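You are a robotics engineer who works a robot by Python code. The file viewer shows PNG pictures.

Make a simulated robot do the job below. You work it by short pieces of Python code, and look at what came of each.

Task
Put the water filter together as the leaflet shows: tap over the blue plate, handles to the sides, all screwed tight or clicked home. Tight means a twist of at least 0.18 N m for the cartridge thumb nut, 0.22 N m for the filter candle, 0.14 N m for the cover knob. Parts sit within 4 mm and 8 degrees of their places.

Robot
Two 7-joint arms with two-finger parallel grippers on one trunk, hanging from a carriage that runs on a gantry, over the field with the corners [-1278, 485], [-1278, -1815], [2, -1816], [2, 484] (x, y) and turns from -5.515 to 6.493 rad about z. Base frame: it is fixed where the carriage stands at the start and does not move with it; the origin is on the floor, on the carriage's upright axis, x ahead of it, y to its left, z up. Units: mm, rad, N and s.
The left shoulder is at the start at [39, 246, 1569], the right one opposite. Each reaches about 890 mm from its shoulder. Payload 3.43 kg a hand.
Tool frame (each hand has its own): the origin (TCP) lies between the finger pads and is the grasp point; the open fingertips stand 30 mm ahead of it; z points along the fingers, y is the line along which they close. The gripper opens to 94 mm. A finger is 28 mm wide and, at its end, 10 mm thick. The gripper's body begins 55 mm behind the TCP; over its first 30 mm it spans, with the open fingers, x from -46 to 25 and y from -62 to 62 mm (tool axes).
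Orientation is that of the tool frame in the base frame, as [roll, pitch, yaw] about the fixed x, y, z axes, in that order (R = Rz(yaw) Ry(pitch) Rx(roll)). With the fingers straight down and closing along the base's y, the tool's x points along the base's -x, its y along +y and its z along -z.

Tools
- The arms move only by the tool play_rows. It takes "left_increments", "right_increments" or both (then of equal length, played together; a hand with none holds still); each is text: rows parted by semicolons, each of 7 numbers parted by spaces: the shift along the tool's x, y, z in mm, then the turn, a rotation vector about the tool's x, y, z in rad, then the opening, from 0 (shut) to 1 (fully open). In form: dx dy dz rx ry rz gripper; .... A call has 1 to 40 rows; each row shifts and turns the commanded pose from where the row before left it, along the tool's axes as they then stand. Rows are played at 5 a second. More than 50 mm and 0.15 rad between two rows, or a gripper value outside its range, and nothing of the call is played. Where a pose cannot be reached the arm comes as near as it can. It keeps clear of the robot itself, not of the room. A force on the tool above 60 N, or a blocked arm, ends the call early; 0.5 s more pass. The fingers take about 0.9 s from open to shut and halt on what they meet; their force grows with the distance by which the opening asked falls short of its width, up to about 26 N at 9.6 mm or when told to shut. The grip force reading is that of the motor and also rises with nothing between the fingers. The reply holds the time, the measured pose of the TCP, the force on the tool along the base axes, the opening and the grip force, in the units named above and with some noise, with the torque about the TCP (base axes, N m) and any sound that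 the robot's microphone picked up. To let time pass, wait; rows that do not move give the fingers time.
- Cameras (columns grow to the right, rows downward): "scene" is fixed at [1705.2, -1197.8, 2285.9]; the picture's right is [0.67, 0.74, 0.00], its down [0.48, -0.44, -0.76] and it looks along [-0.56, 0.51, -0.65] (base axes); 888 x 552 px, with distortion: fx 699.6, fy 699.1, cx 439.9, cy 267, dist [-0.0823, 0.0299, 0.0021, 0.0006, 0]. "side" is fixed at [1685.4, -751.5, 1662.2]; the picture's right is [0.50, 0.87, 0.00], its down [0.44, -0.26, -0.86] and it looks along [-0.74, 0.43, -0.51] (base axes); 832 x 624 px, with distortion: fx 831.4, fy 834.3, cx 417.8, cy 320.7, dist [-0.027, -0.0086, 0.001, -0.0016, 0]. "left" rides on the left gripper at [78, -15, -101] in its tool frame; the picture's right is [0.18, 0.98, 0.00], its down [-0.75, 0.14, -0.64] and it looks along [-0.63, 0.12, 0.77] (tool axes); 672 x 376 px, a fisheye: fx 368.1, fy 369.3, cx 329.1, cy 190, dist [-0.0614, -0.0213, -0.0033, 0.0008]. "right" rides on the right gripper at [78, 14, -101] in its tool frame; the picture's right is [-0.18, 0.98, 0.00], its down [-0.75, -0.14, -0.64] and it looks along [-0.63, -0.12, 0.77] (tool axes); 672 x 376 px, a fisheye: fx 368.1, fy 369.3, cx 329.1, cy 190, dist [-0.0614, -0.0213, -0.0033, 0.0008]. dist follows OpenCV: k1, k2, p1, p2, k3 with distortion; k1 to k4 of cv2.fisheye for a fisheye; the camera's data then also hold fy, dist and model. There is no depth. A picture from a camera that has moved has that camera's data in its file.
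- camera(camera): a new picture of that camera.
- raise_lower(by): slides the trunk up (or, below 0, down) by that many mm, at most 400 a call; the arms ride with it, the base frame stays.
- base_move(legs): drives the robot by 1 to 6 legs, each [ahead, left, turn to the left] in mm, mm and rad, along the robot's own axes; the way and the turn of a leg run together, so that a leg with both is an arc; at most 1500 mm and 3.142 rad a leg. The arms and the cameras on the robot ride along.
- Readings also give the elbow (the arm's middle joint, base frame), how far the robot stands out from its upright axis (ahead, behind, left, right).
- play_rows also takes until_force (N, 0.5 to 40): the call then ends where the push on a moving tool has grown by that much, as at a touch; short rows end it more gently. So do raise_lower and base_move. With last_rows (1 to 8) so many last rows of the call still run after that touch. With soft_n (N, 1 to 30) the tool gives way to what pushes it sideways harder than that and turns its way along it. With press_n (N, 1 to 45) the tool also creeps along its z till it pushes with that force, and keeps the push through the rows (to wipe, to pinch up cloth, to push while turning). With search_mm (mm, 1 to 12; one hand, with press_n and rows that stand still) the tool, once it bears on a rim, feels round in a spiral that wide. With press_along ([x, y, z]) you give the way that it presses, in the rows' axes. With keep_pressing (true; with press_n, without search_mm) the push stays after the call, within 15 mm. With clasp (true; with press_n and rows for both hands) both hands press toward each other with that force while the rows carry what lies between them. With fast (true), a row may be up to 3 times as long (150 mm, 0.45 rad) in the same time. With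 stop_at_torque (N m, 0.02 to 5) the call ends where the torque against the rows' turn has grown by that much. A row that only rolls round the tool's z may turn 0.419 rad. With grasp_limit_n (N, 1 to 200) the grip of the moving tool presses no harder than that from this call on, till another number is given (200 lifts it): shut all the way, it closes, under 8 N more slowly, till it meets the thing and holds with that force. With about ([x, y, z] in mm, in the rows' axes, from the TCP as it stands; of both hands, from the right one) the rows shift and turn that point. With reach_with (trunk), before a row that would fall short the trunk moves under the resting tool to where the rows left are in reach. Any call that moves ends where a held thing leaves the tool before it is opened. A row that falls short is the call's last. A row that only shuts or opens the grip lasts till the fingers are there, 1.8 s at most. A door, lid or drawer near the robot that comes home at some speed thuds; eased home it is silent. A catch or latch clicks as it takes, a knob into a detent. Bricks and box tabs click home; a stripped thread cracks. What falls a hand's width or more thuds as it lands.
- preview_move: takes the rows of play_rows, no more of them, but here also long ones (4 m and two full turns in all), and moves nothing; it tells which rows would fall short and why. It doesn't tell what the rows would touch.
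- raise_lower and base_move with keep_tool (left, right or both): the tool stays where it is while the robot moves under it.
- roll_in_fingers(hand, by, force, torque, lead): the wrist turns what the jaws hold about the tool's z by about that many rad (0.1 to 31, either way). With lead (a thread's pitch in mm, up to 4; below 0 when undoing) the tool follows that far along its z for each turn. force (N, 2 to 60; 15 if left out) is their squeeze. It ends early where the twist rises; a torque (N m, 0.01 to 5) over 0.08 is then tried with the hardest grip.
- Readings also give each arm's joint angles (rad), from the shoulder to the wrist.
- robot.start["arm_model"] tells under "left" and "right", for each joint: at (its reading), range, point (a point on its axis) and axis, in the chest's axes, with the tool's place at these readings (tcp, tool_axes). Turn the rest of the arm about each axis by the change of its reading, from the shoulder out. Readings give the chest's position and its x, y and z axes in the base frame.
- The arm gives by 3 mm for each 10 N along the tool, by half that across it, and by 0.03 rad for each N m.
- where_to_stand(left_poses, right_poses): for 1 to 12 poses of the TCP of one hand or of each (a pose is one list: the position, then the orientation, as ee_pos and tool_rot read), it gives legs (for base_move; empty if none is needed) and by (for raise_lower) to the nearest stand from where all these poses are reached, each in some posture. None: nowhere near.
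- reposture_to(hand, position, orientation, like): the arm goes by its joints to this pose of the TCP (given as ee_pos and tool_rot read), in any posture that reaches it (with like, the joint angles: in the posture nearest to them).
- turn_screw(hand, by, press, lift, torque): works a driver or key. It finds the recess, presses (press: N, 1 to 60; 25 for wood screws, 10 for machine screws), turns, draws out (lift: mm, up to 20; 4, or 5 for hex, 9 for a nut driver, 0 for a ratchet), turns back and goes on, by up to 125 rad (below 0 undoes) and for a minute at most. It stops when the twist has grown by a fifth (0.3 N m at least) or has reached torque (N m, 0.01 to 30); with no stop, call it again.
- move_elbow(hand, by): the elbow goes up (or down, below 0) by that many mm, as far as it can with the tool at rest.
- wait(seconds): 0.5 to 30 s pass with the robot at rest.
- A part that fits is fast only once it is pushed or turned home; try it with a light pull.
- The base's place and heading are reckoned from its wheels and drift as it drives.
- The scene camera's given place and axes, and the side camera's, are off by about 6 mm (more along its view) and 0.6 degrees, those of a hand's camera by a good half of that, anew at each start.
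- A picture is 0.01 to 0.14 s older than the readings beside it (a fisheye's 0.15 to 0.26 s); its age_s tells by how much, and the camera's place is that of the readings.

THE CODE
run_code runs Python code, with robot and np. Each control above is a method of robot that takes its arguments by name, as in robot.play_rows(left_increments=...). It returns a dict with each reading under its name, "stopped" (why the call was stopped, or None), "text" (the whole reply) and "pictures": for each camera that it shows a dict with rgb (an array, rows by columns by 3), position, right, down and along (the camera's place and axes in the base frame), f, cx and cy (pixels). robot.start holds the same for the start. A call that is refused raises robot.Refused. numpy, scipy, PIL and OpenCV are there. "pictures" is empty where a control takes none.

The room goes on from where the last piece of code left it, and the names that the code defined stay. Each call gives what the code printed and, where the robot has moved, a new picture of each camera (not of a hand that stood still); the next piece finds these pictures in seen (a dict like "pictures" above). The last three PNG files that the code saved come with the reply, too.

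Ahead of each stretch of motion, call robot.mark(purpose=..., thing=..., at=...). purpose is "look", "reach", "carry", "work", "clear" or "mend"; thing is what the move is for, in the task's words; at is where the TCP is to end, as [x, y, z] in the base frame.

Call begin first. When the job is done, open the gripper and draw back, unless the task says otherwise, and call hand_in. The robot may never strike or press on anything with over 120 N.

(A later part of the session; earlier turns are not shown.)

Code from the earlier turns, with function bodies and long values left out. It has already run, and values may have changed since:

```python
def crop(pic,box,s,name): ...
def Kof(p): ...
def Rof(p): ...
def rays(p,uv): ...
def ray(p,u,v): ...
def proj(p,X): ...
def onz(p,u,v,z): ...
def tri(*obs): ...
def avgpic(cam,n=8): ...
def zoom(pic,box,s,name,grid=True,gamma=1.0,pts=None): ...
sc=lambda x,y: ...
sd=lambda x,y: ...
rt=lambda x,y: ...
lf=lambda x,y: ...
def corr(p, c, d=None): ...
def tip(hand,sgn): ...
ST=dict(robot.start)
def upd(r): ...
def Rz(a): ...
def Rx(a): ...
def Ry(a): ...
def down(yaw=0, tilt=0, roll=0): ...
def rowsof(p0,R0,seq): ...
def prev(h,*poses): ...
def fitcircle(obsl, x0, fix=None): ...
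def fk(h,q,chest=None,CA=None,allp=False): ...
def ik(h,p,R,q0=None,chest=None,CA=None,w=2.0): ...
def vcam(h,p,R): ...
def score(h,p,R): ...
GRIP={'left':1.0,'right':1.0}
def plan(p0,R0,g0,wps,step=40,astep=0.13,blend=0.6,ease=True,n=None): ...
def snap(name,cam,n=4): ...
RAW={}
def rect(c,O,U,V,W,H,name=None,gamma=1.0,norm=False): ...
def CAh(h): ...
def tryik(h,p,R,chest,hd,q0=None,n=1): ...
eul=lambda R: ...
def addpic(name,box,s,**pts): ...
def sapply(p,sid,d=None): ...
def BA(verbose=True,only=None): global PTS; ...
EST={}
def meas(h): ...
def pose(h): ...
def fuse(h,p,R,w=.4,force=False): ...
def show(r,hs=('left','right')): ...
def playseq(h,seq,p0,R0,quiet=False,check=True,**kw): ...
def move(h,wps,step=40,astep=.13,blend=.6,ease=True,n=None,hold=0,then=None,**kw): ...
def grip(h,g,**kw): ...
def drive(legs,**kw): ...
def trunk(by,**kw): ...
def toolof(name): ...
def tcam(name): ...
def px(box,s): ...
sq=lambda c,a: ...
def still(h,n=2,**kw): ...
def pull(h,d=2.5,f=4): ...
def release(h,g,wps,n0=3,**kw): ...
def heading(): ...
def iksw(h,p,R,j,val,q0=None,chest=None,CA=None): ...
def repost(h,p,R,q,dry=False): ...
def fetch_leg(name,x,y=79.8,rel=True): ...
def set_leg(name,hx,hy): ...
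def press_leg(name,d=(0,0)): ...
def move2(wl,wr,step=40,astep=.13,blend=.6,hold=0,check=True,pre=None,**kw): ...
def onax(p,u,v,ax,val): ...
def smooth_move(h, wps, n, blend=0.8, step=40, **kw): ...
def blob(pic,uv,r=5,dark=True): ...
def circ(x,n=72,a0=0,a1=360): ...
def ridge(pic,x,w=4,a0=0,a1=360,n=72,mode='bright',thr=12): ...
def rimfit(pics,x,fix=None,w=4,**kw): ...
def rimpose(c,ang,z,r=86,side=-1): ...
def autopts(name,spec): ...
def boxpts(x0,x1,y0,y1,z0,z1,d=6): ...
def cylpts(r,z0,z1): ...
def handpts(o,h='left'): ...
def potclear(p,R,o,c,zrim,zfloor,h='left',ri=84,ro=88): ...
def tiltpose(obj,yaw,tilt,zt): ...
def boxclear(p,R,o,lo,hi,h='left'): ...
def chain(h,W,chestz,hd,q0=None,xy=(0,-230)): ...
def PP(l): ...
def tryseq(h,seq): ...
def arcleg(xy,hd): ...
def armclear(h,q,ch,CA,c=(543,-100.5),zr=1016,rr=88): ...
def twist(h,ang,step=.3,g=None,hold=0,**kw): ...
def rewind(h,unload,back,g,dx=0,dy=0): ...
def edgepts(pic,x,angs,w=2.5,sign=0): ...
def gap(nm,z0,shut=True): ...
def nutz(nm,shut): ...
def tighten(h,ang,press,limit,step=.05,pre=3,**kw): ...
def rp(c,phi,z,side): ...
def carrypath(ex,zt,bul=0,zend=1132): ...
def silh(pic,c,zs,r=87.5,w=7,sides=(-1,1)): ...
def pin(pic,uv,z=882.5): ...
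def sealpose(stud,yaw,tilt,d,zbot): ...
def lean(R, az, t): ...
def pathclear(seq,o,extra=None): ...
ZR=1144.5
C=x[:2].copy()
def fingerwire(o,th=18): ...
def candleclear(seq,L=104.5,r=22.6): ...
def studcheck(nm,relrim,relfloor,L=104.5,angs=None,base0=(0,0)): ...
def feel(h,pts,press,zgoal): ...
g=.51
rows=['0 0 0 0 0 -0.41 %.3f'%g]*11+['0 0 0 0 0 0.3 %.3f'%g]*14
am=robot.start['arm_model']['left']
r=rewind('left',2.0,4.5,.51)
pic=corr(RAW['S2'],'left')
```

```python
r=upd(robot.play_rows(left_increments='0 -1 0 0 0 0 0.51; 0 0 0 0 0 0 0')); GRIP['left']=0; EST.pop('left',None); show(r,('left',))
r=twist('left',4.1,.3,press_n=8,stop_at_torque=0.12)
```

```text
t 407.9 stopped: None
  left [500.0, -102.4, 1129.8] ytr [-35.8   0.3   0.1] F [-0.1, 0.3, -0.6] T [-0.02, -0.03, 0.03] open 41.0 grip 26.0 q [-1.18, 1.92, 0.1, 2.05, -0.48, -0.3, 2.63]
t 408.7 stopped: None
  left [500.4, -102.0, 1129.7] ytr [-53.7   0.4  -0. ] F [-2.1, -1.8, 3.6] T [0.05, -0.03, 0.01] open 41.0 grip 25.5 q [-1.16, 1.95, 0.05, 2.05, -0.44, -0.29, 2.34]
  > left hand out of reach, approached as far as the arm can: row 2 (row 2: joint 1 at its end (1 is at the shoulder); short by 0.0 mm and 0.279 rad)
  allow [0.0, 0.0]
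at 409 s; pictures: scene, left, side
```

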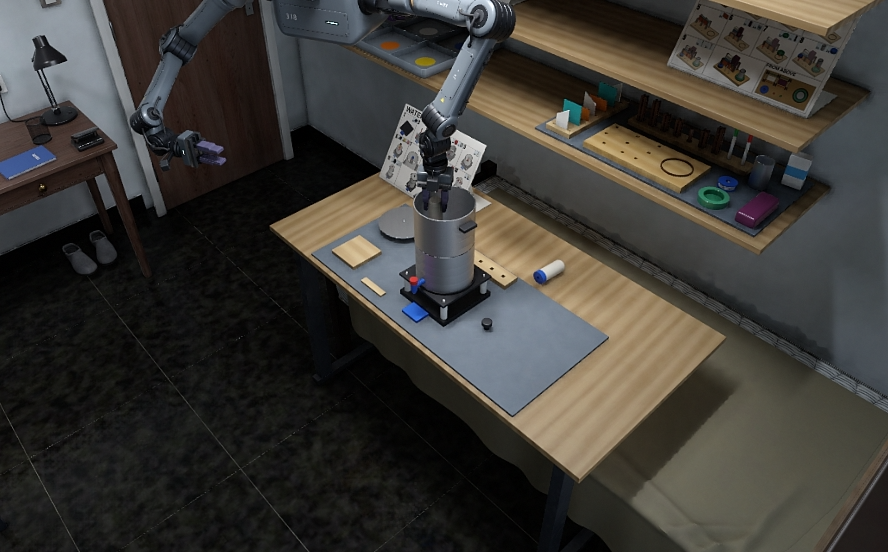

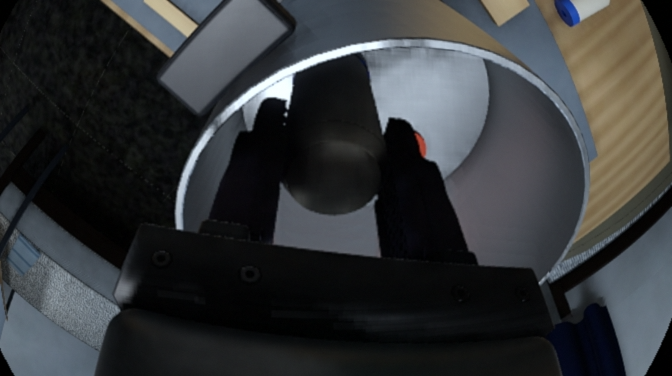

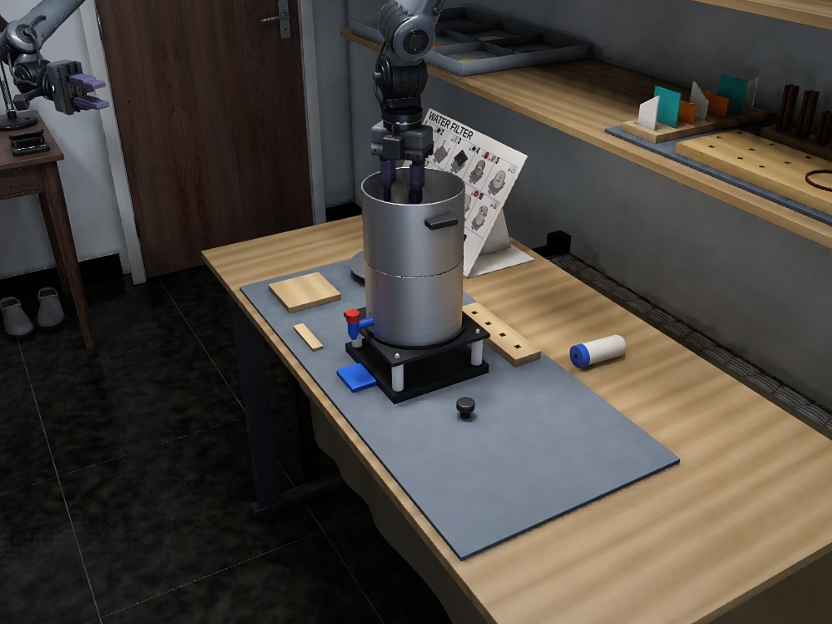

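```python
p0,R0=meas('left'); q0=np.array(ST['left_joint angles'])
print('present stance, other elbow places')
for v in [2.2,1.95,1.7,1.5,1.3,1.1,0.9,0.7]:
    q,e=iksw('left',p0,R0,1,v,q0); print(v,np.round(q,2),round(e,1),fk('left',q,allp=True)[2][3].round())
print('other stances')
for xy,hd,cz in [((0,-58),-55,1625),((0,-58),-45,1625),((0,-58),-30,1625),((-50,-58),-65,1625),((-50,-58),-45,1625),((0,-150),-45,1625),((0,-150),-20,1625),((0,-230),0,1625),((0,-58),-65,1570),((0,-58),-45,1570)]:
    ch=np.array([*xy,cz],float)
    for v in (1.9,1.4,1.0):
        q,e=iksw('left',p0,R0,1,v,q0,ch,Rz(hd)); print(xy,hd,cz,np.round(q,2),round(e,1),fk('left',q,ch,Rz(hd),allp=True)[2][3].round())
```

```text
present stance, other elbow places
2.2 [-1.1  2.  -0.   2.  -0.4 -0.3  2.4] 2.9 [ 579.   -6. 1659.]
1.95 [-1.1  2.   0.   2.  -0.4 -0.3  2.4] 2.8 [ 579.    4. 1655.]
1.7 [-1.1  1.9  0.   2.  -0.4 -0.3  2.3] 3.0 [ 579.   14. 1651.]
1.5 [-1.1  1.9  0.1  2.  -0.5 -0.3  2.3] 3.2 [ 579.   21. 1648.]
1.3 [-1.1  1.9  0.1  2.  -0.5 -0.3  2.3] 3.5 [ 579.   27. 1646.]
1.1 [-1.1  1.9  0.1  2.  -0.5 -0.3  2.3] 3.8 [ 579.   32. 1644.]
0.9 [-1.1  1.9  0.1  2.  -0.5 -0.3  2.3] 4.2 [ 578.   36. 1642.]
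0.7 [-1.1  1.9  0.1  2.  -0.5 -0.3  2.3] 4.5 [ 578.   40. 1641.]
other stances
(0, -58) -55 1625 [-1.1  2.4  0.   2.  -0.3 -0.1  2.5] 30.5 [ 550.  -17. 1699.]
(0, -58) -55 1625 [-1.1  2.4  0.   2.  -0.3 -0.1  2.5] 30.5 [ 551.  -15. 1698.]
(0, -58) -55 1625 [-1.1  2.4  0.   2.  -0.3 -0.1  2.5] 30.6 [ 551.  -13. 1697.]
(0, -58) -45 1625 [-1.1  2.6  0.1  2.  -0.3 -0.1  2.5] 52.6 [ 524.   22. 1713.]
(0, -58) -45 1625 [-1.1  2.6  0.1  2.  -0.3 -0.1  2.5] 52.6 [ 524.   22. 1713.]
(0, -58) -45 1625 [-1.1  2.6  0.1  2.  -0.3 -0.1  2.5] 52.6 [ 524.   22. 1713.]
(0, -58) -30 1625 [-1.1  2.6  0.4  2.  -0.4 -0.   2.3] 108.7 [ 485.  148. 1717.]
(0, -58) -30 1625 [-1.1  2.6  0.4  2.  -0.4 -0.   2.3] 108.7 [ 485.  148. 1717.]
(0, -58) -30 1625 [-1.1  2.6  0.4  2.  -0.4 -0.   2.3] 108.7 [ 485.  148. 1717.]
(-50, -58) -65 1625 [-1.1  1.9  0.1  1.9 -0.5 -0.2  2.2] 0.0 [ 528.   40. 1644.]
(-50, -58) -65 1625 [-1.1  1.9  0.2  1.9 -0.6 -0.2  2.2] 1.0 [ 527.   53. 1637.]
(-50, -58) -65 1625 [-1.1  1.8  0.2  1.9 -0.6 -0.2  2.2] 1.7 [ 527.   58. 1635.]
(-50, -58) -45 1625 [-1.1  2.6  0.1  1.9 -0.3  0.   2.5] 52.0 [ 475.   23. 1713.]
(-50, -58) -45 1625 [-1.1  2.6  0.1  1.9 -0.3  0.   2.5] 52.0 [ 475.   23. 1713.]
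(-50, -58) -45 1625 [-1.1  2.6  0.1  1.9 -0.3  0.   2.5] 52.0 [ 475.   23. 1713.]
(0, -150) -45 1625 [-1.1  2.4  0.   2.  -0.3 -0.1  2.3] 29.3 [ 535.   -8. 1697.]
(0, -150) -45 1625 [-1.1  2.4  0.   2.  -0.3 -0.1  2.3] 29.3 [ 535.   -5. 1696.]
(0, -150) -45 1625 [-1.1  2.4  0.   2.  -0.3 -0.1  2.3] 29.3 [ 535.   -3. 1695.]
(0, -150) -20 1625 [-1.1  2.6  0.4  2.  -0.4 -0.   2.2] 106.4 [ 442.  137. 1717.]
(0, -150) -20 1625 [-1.1  2.6  0.4  2.  -0.4 -0.   2.2] 106.4 [ 442.  137. 1717.]
(0, -150) -20 1625 [-1.1  2.6  0.4  2.  -0.4 -0.   2.2] 106.4 [ 442.  137. 1717.]
(0, -230) 0 1625 [-1.1  2.6  0.5  2.  -0.5  0.   1.9] 161.8 [ 318.  188. 1719.]
(0, -230) 0 1625 [-1.1  2.6  0.5  2.  -0.5  0.   1.9] 161.8 [ 318.  188. 1719.]
(0, -230) 0 1625 [-1.1  2.6  0.5  2.  -0.5  0.   1.9] 161.8 [ 318.  188. 1719.]
(0, -58) -65 1570 [-0.8  1.9 -0.1  2.2 -0.6 -0.3  2.4] 0.0 [ 572.   59. 1623.]
(0, -58) -65 1570 [ 0.9  1.6 -1.6  2.1 -1.  -0.3  2.2] 0.1 [ 557.  133. 1552.]
(0, -58) -65 1570 [ 0.9  1.6 -1.6  2.1 -1.  -0.3  2.2] 0.2 [ 557.  133. 1552.]
(0, -58) -45 1570 [-1.1  2.6  0.2  2.  -0.4 -0.   2.6] 3.8 [ 523.   19. 1659.]
(0, -58) -45 1570 [-1.1  2.6  0.2  2.  -0.4 -0.   2.6] 3.8 [ 523.   19. 1659.]
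(0, -58) -45 1570 [-1.1  2.6  0.2  2.  -0.4 -0.   2.6] 3.8 [ 523.   19. 1659.]
at 409 s; pictures: none, as the robot has not moved
```

```python
r=rewind('left',1.5,0.3,.52)
r=trunk(-60,keep_tool='left')
print(r["left joints allow a turn about the tool's z of"], r['left_elbow'])
```

```text
t 410.0 stopped: None
  left [500.4, -101.9, 1130.2] ytr [-36.4   0.3   0.1] F [0.5, 0.4, -0.5] T [-0.02, -0.02, 0.01] open 49.4 grip 0.0 q [-1.18, 1.96, 0.07, 2.04, -0.45, -0.29, 2.64]
t 411.6 stopped: None
  left [499.9, -101.7, 1130.2] ytr [-36.4   0.3   0.1] F [0.0, -0.4, -0.4] T [0.03, 0.04, 0.02] open 49.4 grip 0.1 q [-0.75, 1.98, -0.24, 2.19, -0.53, -0.25, 2.69]
  right [-9.6, -505.0, 1168.0] ytr [114.1  -0.1 -89.8] F [-0.4, -0.3, -0.1] T [0.0, 0.01, -0.03] open 27.8 grip 0.1 q [0.33, 0.83, -0.72, 1.37, -1.05, 0.94, -1.5]
[-0.2, -62.5, 1567.1]
Traceback (most recent call last):
  File "code196", line 3, in <module>
    print(r["left joints allow a turn about the tool's z of"], r['left_elbow'])
          ~^^^^^^^^^^^^^^^^^^^^^^^^^^^^^^^^^^^^^^^^^^^^^^^^^^
KeyError: "left joints allow a turn about the tool's z of"
at 412 s; pictures: scene, right, left, side
```

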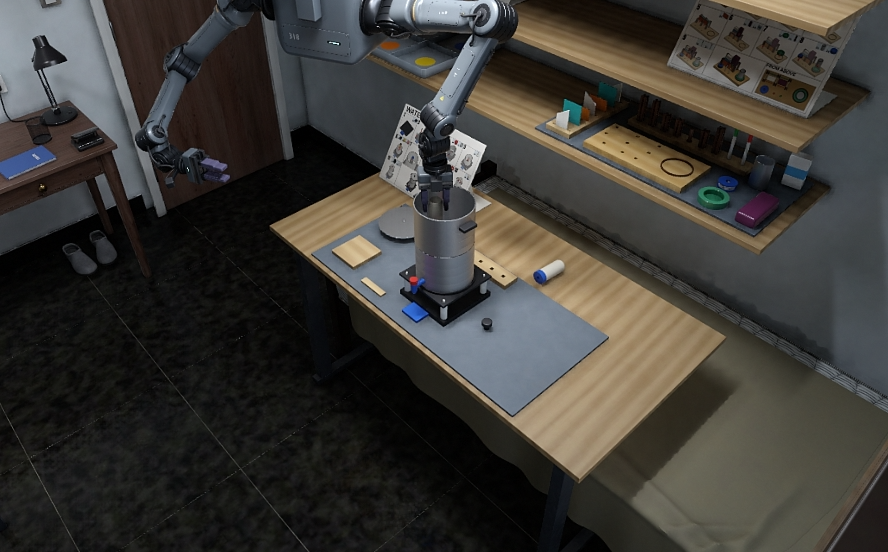

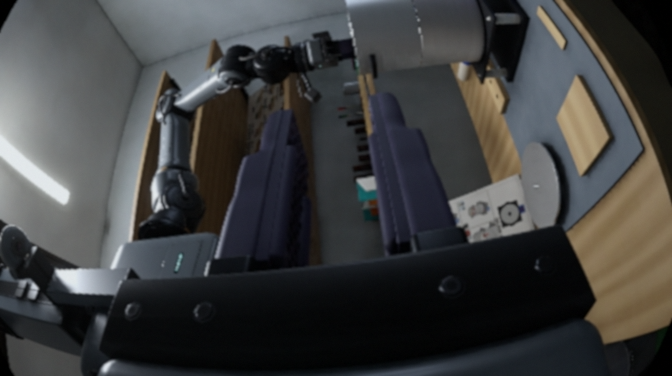

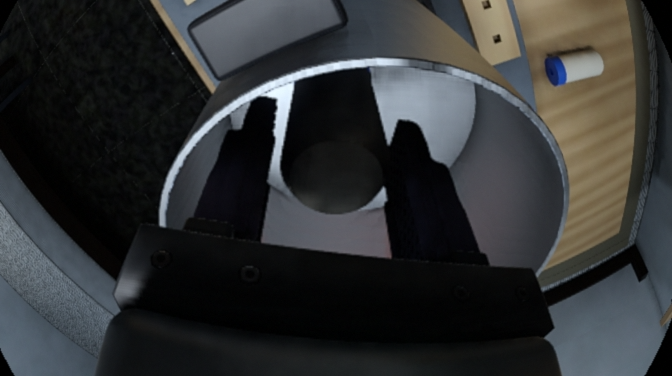

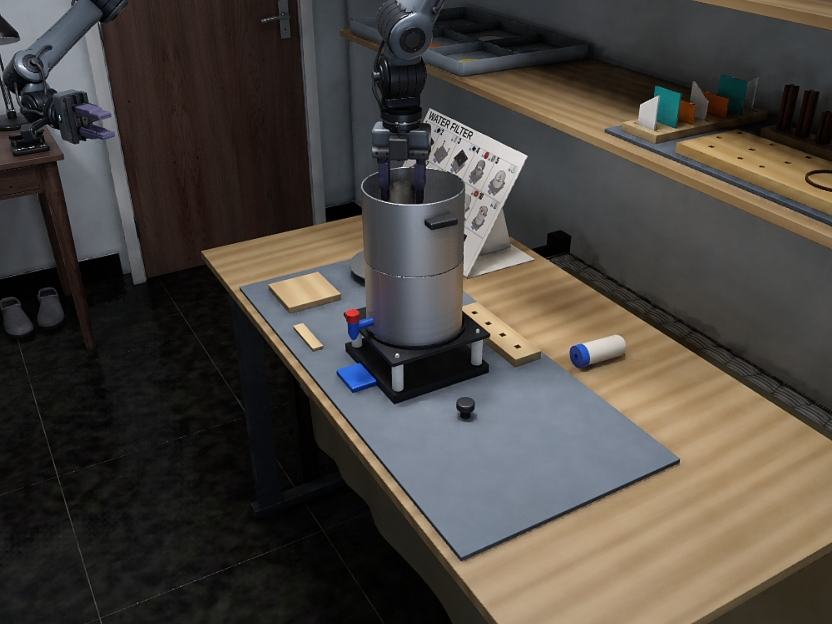

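```python
r=upd(robot.play_rows(left_increments='0 0 0 0 0 0 0')); GRIP['left']=0; EST.pop('left',None); show(r,('left',))
r=twist('left',4.5,.3,press_n=8,stop_at_torque=0.12)
```

```text
t 412.6 stopped: None
  left [500.0, -101.4, 1130.2] ytr [-36.4   0.3   0.1] F [0.0, -0.2, -0.5] T [-0.03, 0.01, 0.05] open 41.2 grip 25.5 q [-0.75, 1.98, -0.24, 2.19, -0.52, -0.25, 2.68]
  > left_mean force: [-0.03, 0.2, 0.19]
  > right_mean force: [-0.13, -0.11, 0.1]
t 416.1 stopped: None
  left [500.7, -100.8, 1129.4] ytr [65.7 -0.1  0.1] F [-1.6, 0.7, 6.8] T [0.17, 0.12, 0.03] open 41.4 grip 25.4 q [-1.02, 2.48, -0.39, 2.2, 0.03, -0.2, -1.61]
  allow [1.396, -4.887]
at 416 s; pictures: scene, left, side
```

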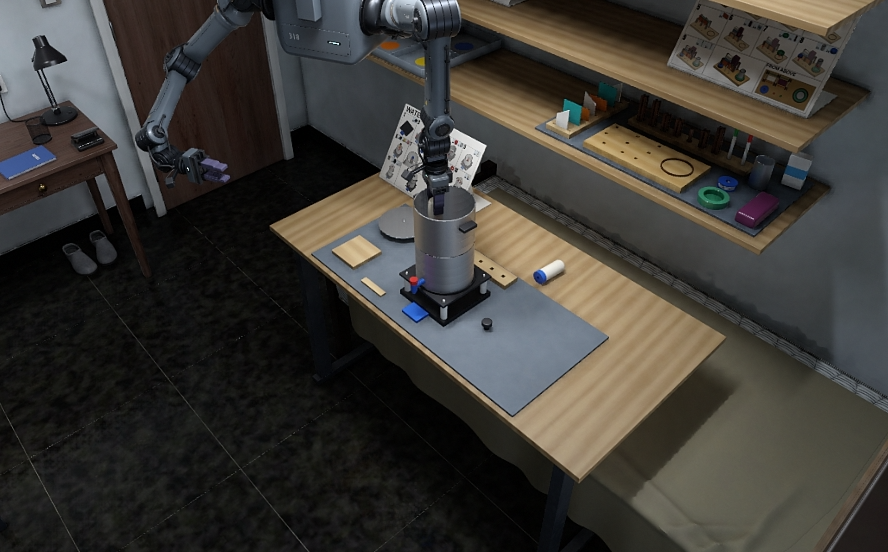

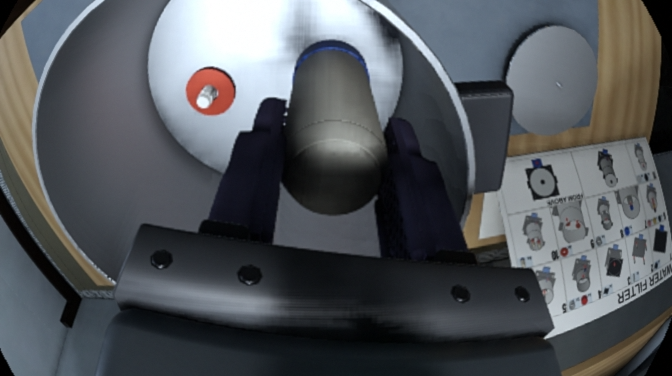

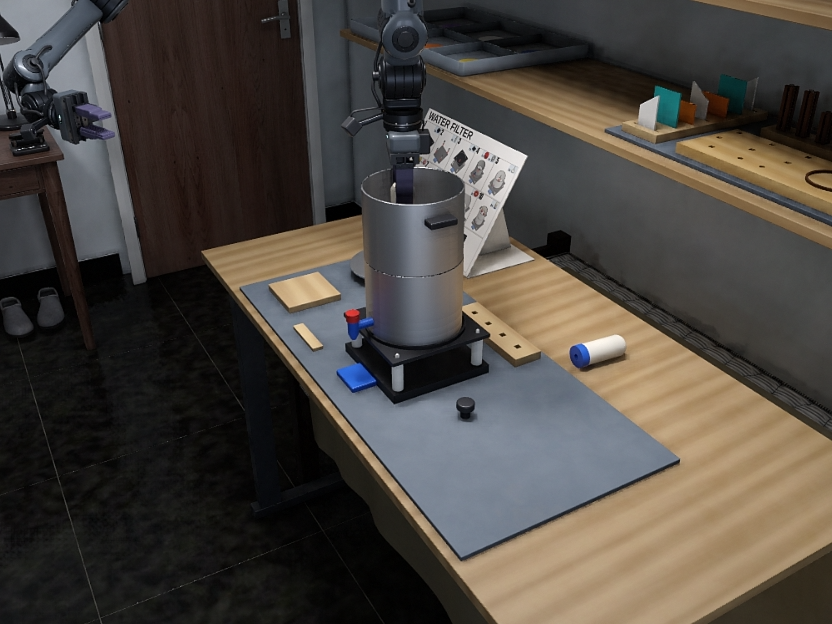

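```python
def stroke(unload=3.0,back=4.3,fwd=4.3,press=8,g=.52,lim=.12,h='left'):
    r=rewind(h,unload,back,g)
    r=upd(robot.play_rows(**{h+'_increments':'0 0 0 0 0 0 0'})); GRIP[h]=0; EST.pop(h,None)
    print('  gripped',r[h+'_ee_pos'],r[h+'_contact_force'],r[h+'_opening'],r['chest position'])
    return twist(h,fwd,.3,press_n=press,stop_at_torque=lim)
r=stroke()
print(r['chest position'])
```

```text
t 419.6 stopped: None
  left [500.2, -102.3, 1130.3] ytr [-47.7   0.5   0. ] F [-0.6, 0.1, -0.8] T [-0.01, -0.01, -0.03] open 49.3 grip 0.1 q [-0.5, 1.72, -0.31, 2.17, -0.8, -0.3, 2.38]
  gripped [500.2, -102.1, 1130.3] [0.2, 0.2, 0.3] 41.4 [-1.0, -60.6, 1568.4]
t 424.5 stopped: None
  left [499.8, -102.1, 1129.6] ytr [66.  -0.1  0. ] F [-0.6, 0.2, 5.8] T [0.05, 0.01, 0.03] open 41.3 grip 25.6 q [-0.82, 2.07, -0.25, 2.18, -0.42, -0.23, -1.78]
  allow [1.396, -4.887]
[-0.8, -60.6, 1568.4]
at 424 s; pictures: scene, side
```

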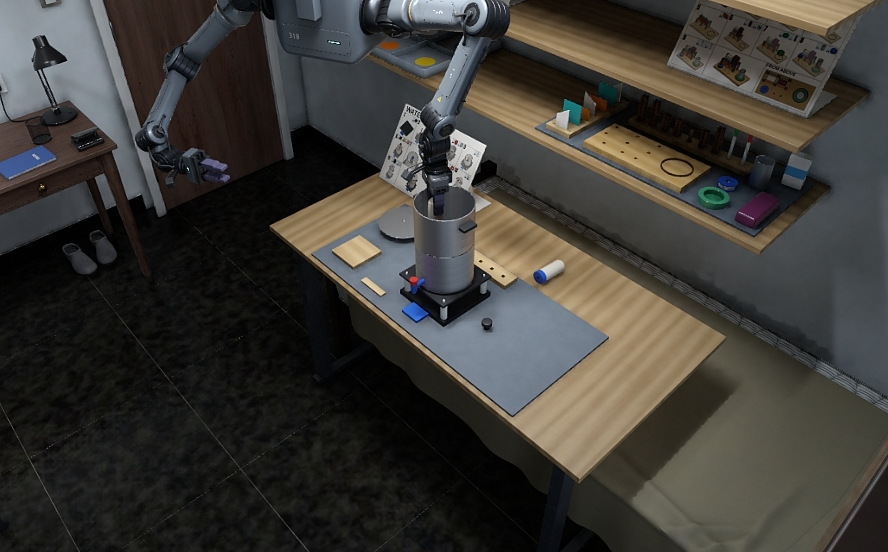

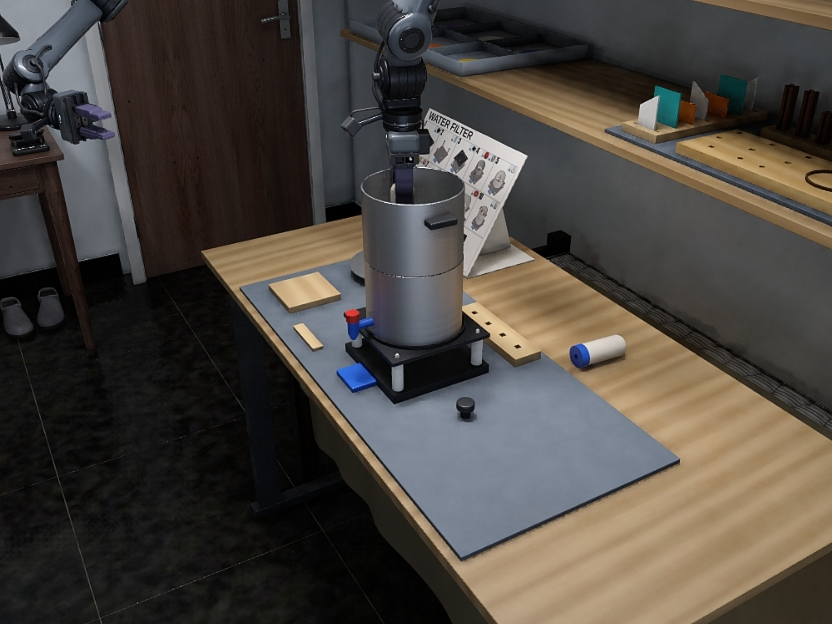

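```python
snap('S3','left',3)
def candlez(nm,r0=21.,z0=-1):
    pic=corr(RAW[nm],'left'); T=tcam(nm); tp,Rt=toolof(nm)
    x=rimfit([pic],[C[0],C[1],ZR,86],fix={3:86},w=6,mode='bright')
    return x,tp,T
for nm in ['S1','S3']:
    x,tp,T=candlez(nm); print(nm,'tcp below rim',x[2]-tp[2])
a=np.hstack([RAW['S1']['rgb'][20:230,270:400],RAW['S3']['rgb'][20:230,270:400]])
zoom(a,(0,0,260,210),4.5,'a.png',gamma=.7)
```

```text
rim [ 542.  -104.4 1142.9   86. ] n [21] med 0.03
S1 tcp below rim 12.47173329573593
rim [ 541.7 -104.6 1145.    86. ] n [21] med 0.04
S3 tcp below rim 15.515734794980744
at 424 s; pictures: a.png
```

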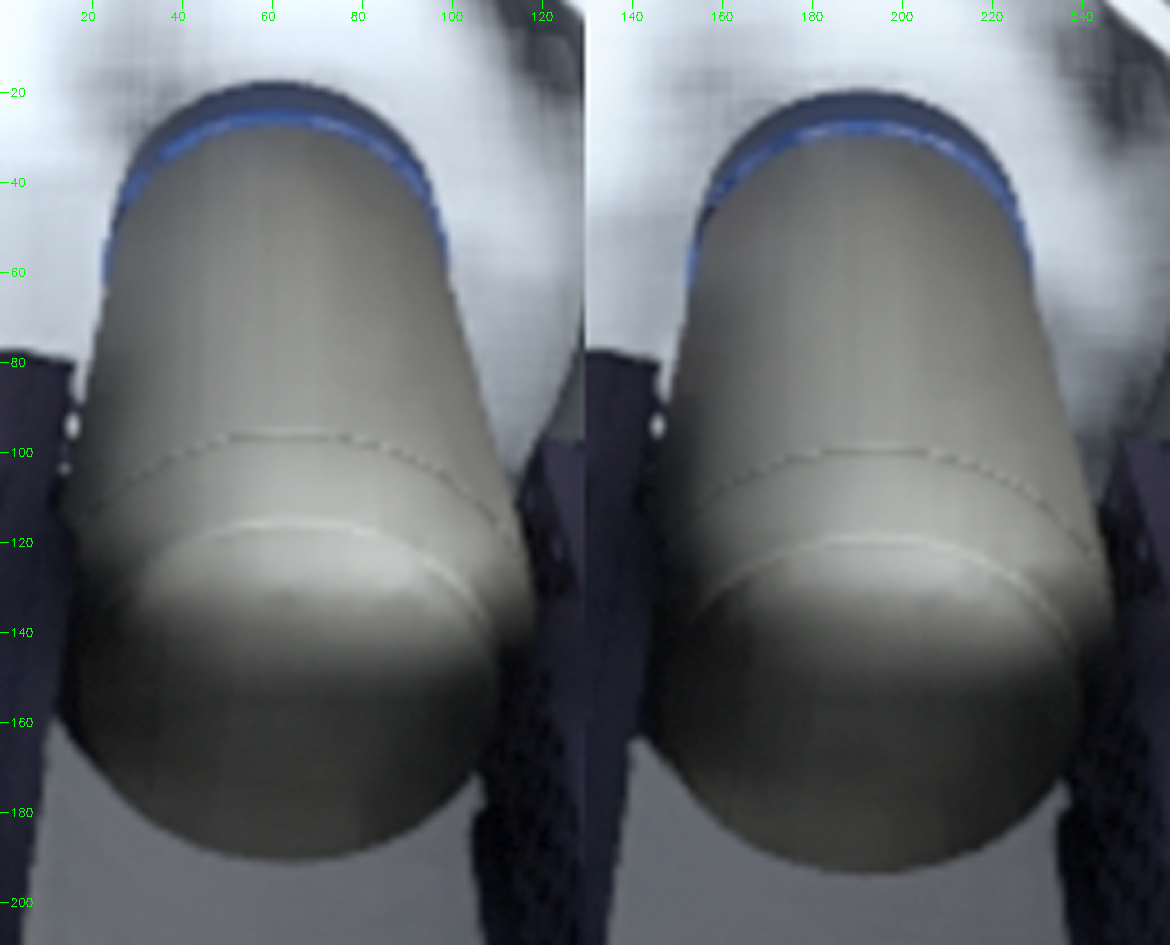

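```python
for i in range(3):
    r=stroke(unload=2.4,back=4.4,fwd=4.4)
    if r['stopped'] or 'out of reach' in r['text']: break
snap('S4','left',3)
x,tp,T=candlez('S4'); print('tcp below rim',x[2]-tp[2])
a=np.hstack([RAW['S3']['rgb'][20:230,270:400],RAW['S4']['rgb'][20:230,270:400]])
zoom(a,(0,0,260,210),4.5,'a.png',gamma=.7)
```

```text
t 428.1 stopped: None
  left [499.5, -102.6, 1129.7] ytr [-41.9   0.5   0.1] F [0.5, 1.5, 0.4] T [-0.02, 0.02, -0.03] open 49.1 grip 0.1 q [-0.36, 1.68, -0.41, 2.17, -0.85, -0.32, 2.47]
  gripped [499.9, -102.4, 1129.8] [-0.4, -0.3, 0.0] 41.1 [-1.4, -60.3, 1568.2]
t 432.8 stopped: None
  left [500.0, -101.3, 1129.5] ytr [66.   0.1 -0. ] F [-1.0, 1.6, 6.1] T [0.19, 0.19, 0.03] open 41.1 grip 25.4 q [-0.54, 1.73, -0.26, 2.17, -0.8, -0.3, -1.91]
  allow [1.222, -4.887]
t 436.3 stopped: None
  left [499.5, -101.7, 1129.9] ytr [-41.7   0.3   0.1] F [-1.0, 0.4, 0.0] T [0.02, 0.02, 0.0] open 49.0 grip 0.1 q [-0.22, 1.65, -0.52, 2.17, -0.89, -0.33, 2.46]
  gripped [499.6, -101.6, 1129.9] [-0.6, 0.5, -1.6] 41.1 [-1.4, -60.2, 1568.2]
t 441.0 stopped: None
  left [500.4, -101.6, 1127.5] ytr [65.9 -0.2 -0. ] F [-0.5, 0.9, 5.7] T [0.0, 0.13, 0.04] open 41.1 grip 25.8 q [-0.3, 1.66, -0.46, 2.16, -0.87, -0.32, -1.94]
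  allow [1.047, -4.887]
t 444.5 stopped: None
  left [500.5, -101.6, 1127.6] ytr [-41.7   0.5   0.1] F [0.7, 0.1, 0.4] T [-0.02, -0.01, 0.0] open 48.9 grip 0.1 q [-0.13, 1.63, -0.6, 2.16, -0.9, -0.33, 2.45]
  gripped [500.4, -101.6, 1127.4] [-0.4, -0.6, -0.7] 40.8 [-1.4, -60.3, 1568.2]
t 446.9 stopped: stopped in row 4 (left hand): the torque grew by the amount asked; the commanded pose is now the measured one
  left [500.4, -102.6, 1127.5] ytr [-79.7   0.2  -0.1] F [0.8, 1.3, 0.5] T [-0.02, 0.13, 0.05] open 41.2 grip 25.8 q [-0.13, 1.63, -0.6, 2.16, -0.89, -0.33, 1.79]
  allow [4.712, -1.222]
rim [ 540.5  -97.5 1145.3   86. ] n [28] med 0.41
tcp below rim 18.872649659329454
at 447 s; pictures: scene, left, side, a.png
```

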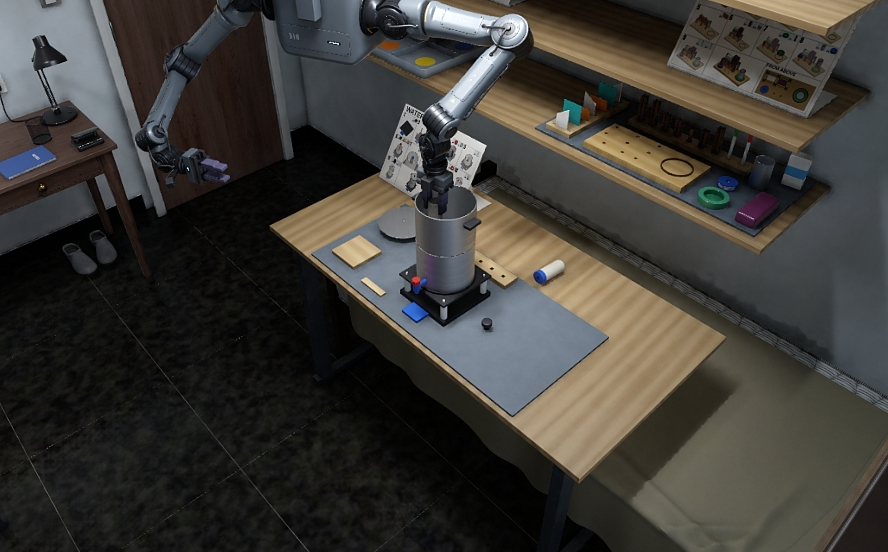

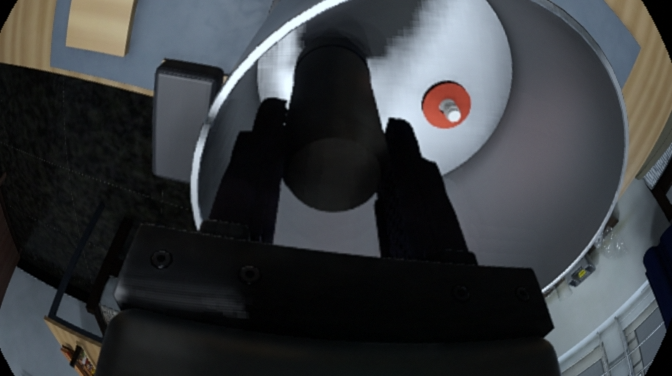

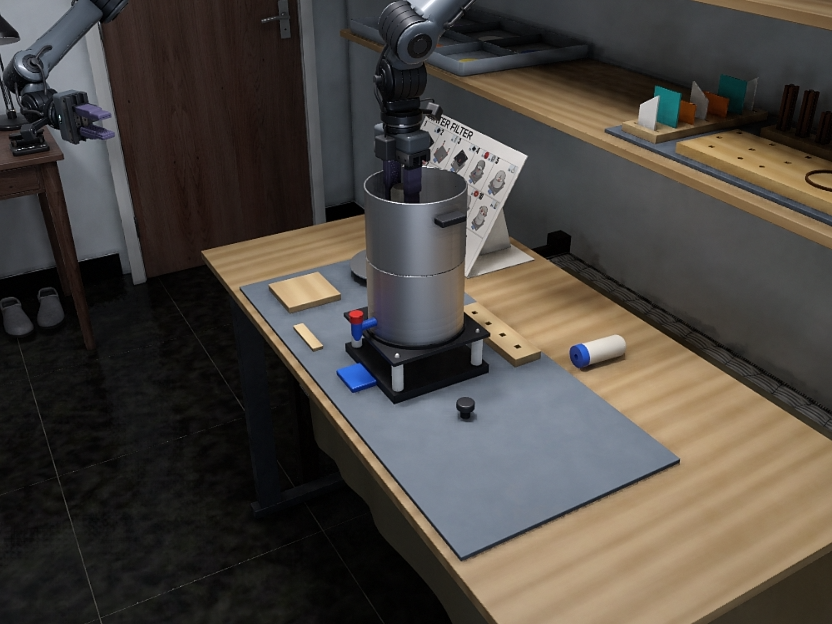

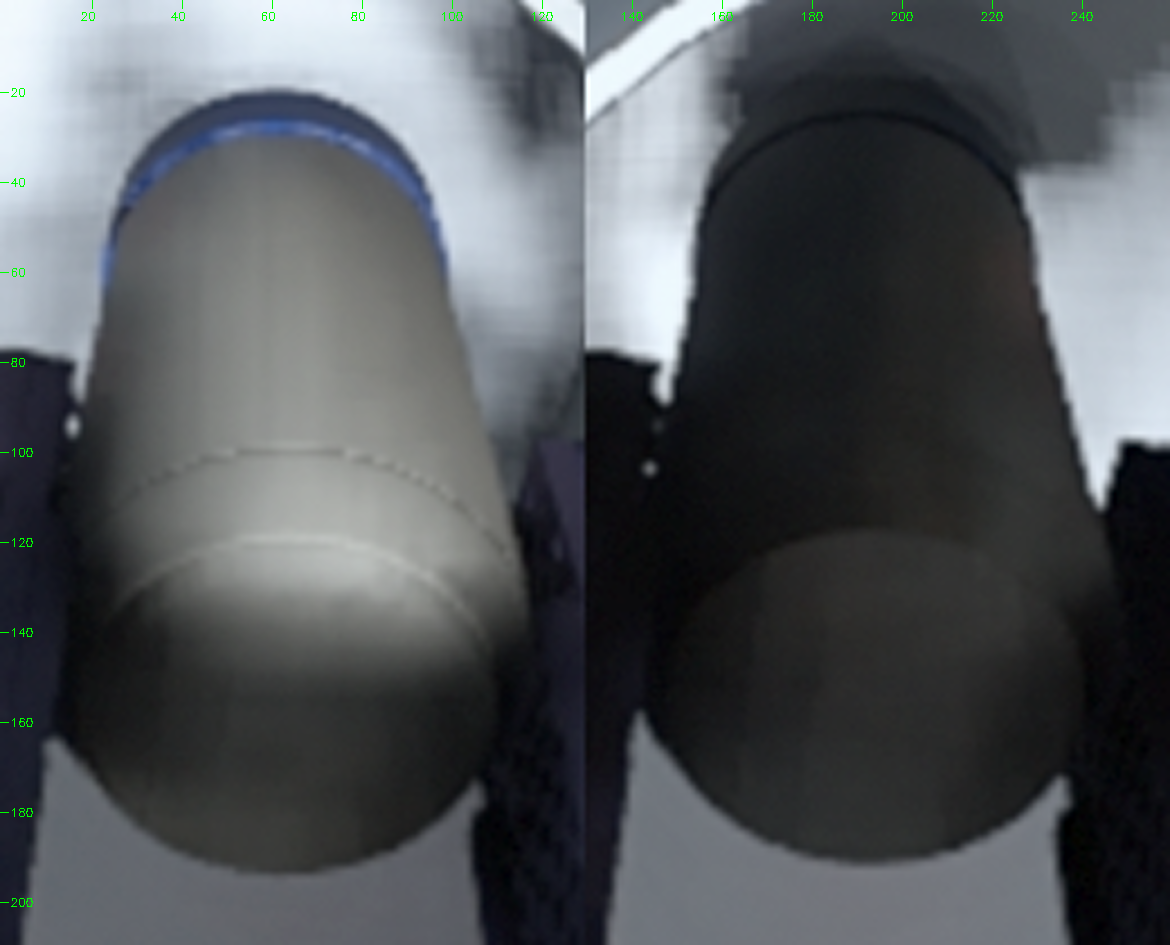

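```python
r=tighten('left',0.6,5,0.16,step=.04,pre=1)
r=upd(robot.wait(seconds=0.5)); show(r,('left',))
snap('S5','left',3)
x,tp,T=candlez('S5'); print('tcp below rim',x[2]-tp[2],tp)
```

```text
t 448.0 stopped: stopped in row 3 (left hand): the torque grew by the amount asked; the commanded pose is now the measured one
  left [500.9, -103.0, 1127.4] ytr [-80.5   0.4  -0. ] F [0.5, -0.3, 0.3] T [-0.03, 0.0, -0.1] open 41.2 grip 25.4 q [-0.13, 1.64, -0.6, 2.16, -0.89, -0.33, 1.77]
t 448.5 stopped: None
  left [500.9, -103.0, 1127.4] ytr [-80.5   0.4  -0. ] F [-0.3, -1.0, -0.2] T [0.0, 0.02, -0.04] open 41.2 grip 25.9 q [-0.13, 1.64, -0.6, 2.16, -0.89, -0.33, 1.77]
  > left_mean force: [0.36, -0.12, 0.33]
  > right_mean force: [-0.15, -0.12, 0.1]
rim [ 546.8  -99.1 1140.5   86. ] n [19] med 0.39
tcp below rim 14.378633189957782 [ 500.3 -103.1 1126.1]
at 449 s; pictures: scene, side
```

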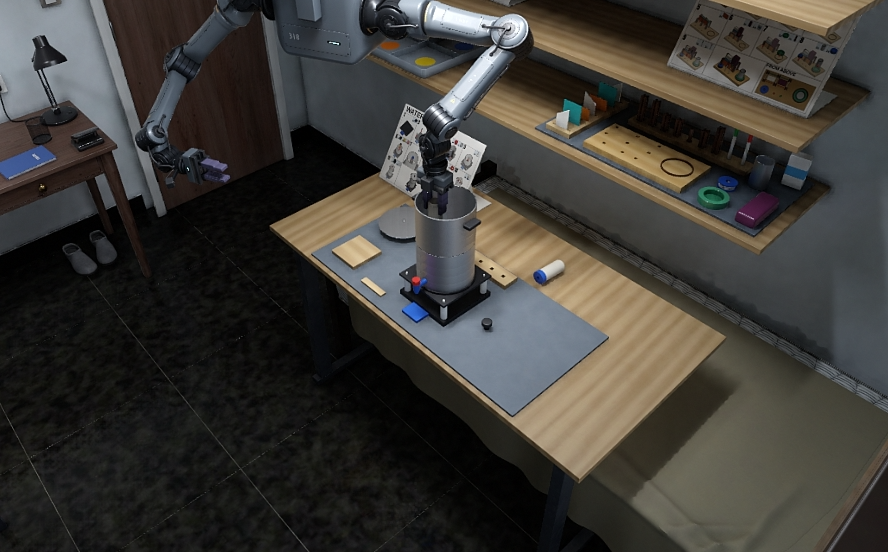

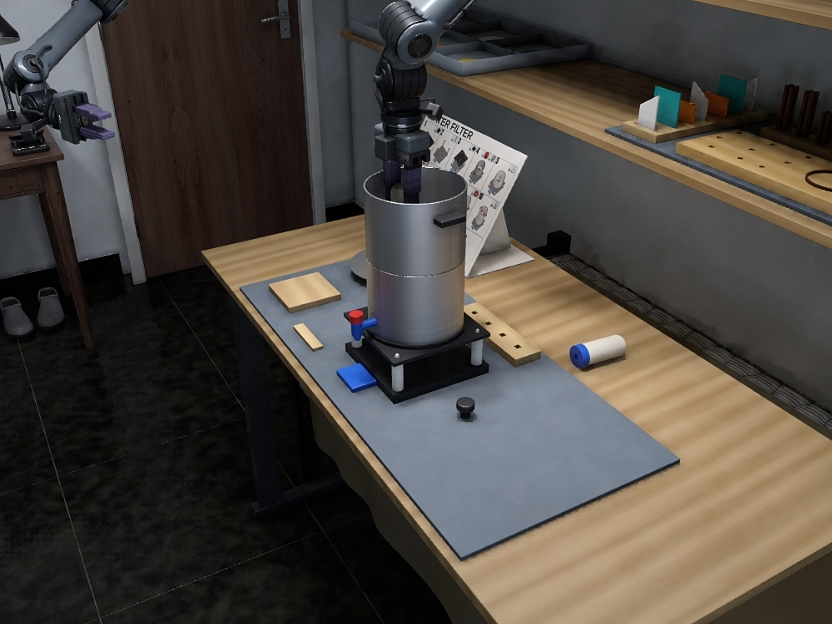

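```python
def nudge(ang,h='left',dx=0,dy=0,dz=0,**kw):
    g=GRIP[h]
    rows='%.2f %.2f %.2f 0 0 %.4f %.3f; 0 0 0 0 0 0 %.3f'%(dx,dy,dz,ang,g,g)
    r=upd(robot.play_rows(**{h+'_increments':rows},**kw)); EST.pop(h,None); show(r,(h,)); return r
for i in range(4):
    r=nudge(0.04)
    if r['left_wrist_torque'][2]>0.33: break
```

```text
t 449.0 stopped: None
  left [500.8, -102.7, 1127.4] ytr [-82.2   0.4  -0.1] F [0.8, 0.0, 0.7] T [-0.01, 0.02, 0.14] open 41.2 grip 25.6 q [-0.13, 1.64, -0.6, 2.16, -0.89, -0.33, 1.74]
t 449.7 stopped: None
  left [500.6, -103.0, 1127.4] ytr [-84.6   0.4  -0.1] F [-0.5, 0.8, -0.2] T [0.05, 0.03, 0.19] open 41.2 grip 25.4 q [-0.13, 1.63, -0.6, 2.16, -0.89, -0.33, 1.7]
t 450.2 stopped: None
  left [501.6, -102.2, 1126.6] ytr [-86.8   0.1  -0. ] F [0.3, 2.3, -0.4] T [0.02, 0.08, 0.15] open 41.2 grip 25.3 q [-0.13, 1.64, -0.6, 2.16, -0.89, -0.32, 1.66]
t 450.7 stopped: None
  left [501.5, -102.7, 1126.6] ytr [-89.1   0.3  -0.1] F [2.3, 1.2, 0.2] T [0.02, 0.01, 0.21] open 41.2 grip 25.2 q [-0.13, 1.63, -0.6, 2.16, -0.89, -0.33, 1.62]
at 451 s; pictures: scene, left, side
```

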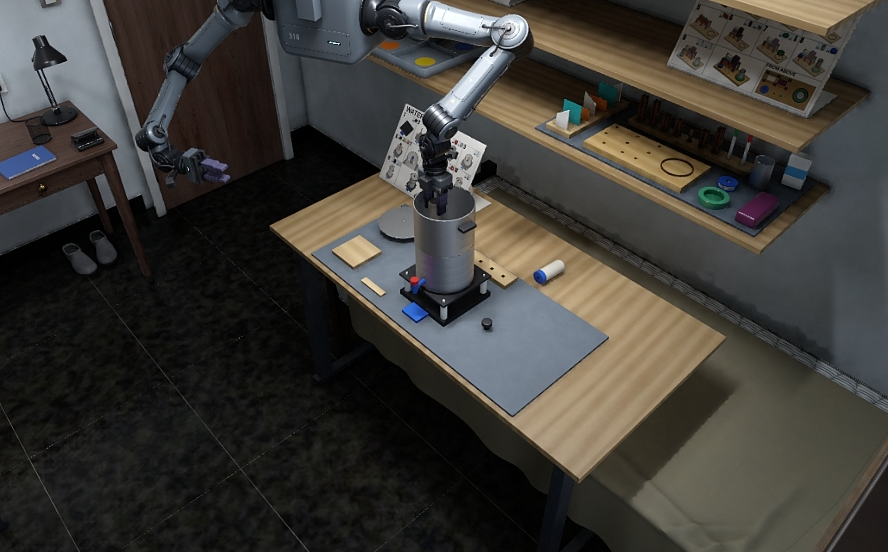

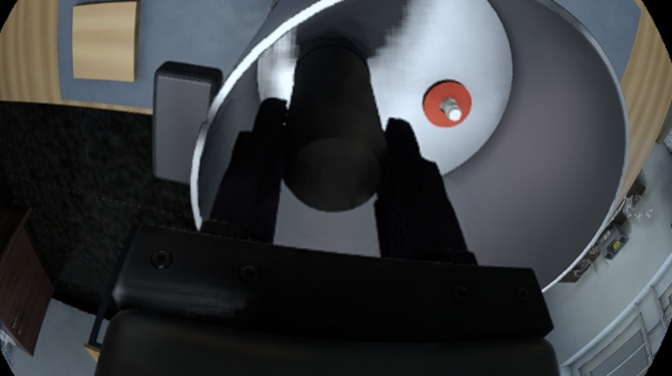

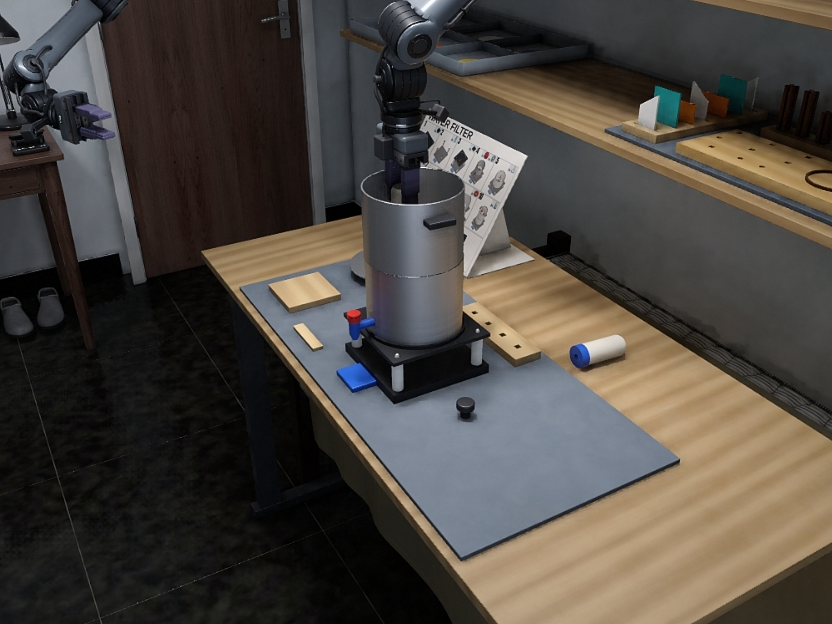

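```python
g=0
rows=['0 0 0 0 0 0 0']*5+['0 0 0 0 0 0.02 0']*2+['0 0 0 0 0 0 0']
r=upd(robot.play_rows(left_increments='; '.join(rows),press_n=14)); EST.pop('left',None); show(r,('left',))
```

```text
t 452.5 stopped: None
  left [501.3, -103.2, 1126.5] ytr [-90.9   0.2   0. ] F [-1.4, 1.9, 11.3] T [0.11, 0.09, 0.48] open 40.9 grip 25.5 q [-0.13, 1.63, -0.6, 2.16, -0.89, -0.33, 1.59]
at 453 s; pictures: scene, side
```

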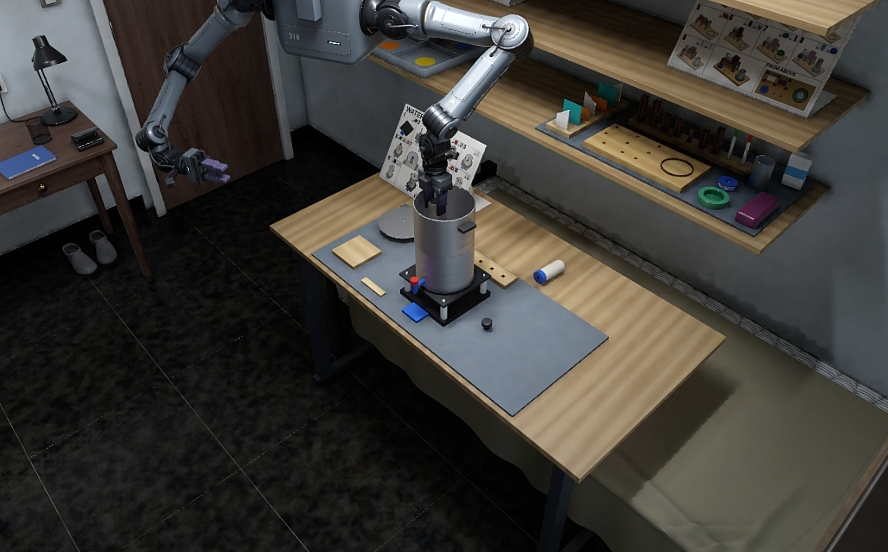

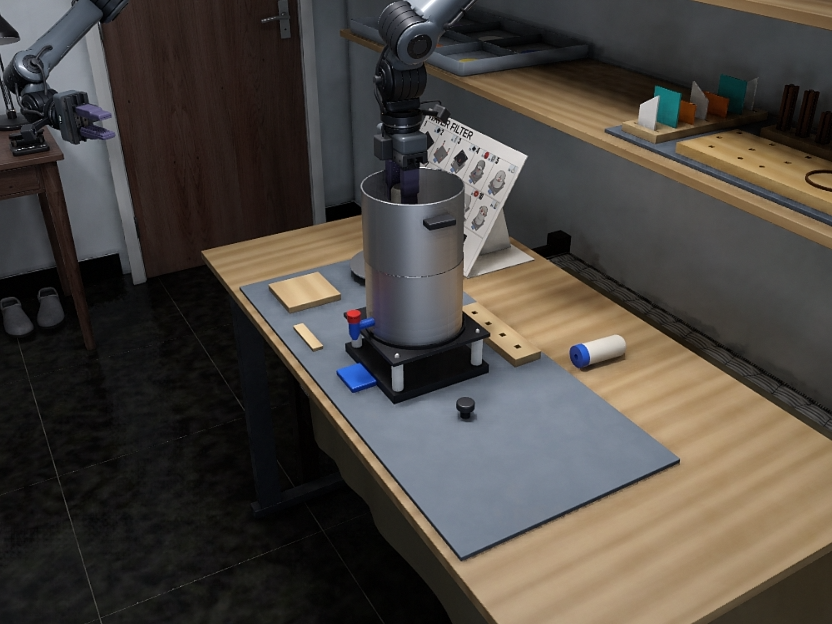

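```python
sd=snap('SD1','side',4); sc=snap('SC1','scene',4)
zoom(sd,(555,320,645,380),12,'a.png'); zoom(sc,(520,245,580,295),16,'b.png'); zoom(corr(RAW['S2'],'left'),(530,35,620,100),11,'c.png')
```

```text
at 453 s; pictures: a.png, b.png, c.png
```

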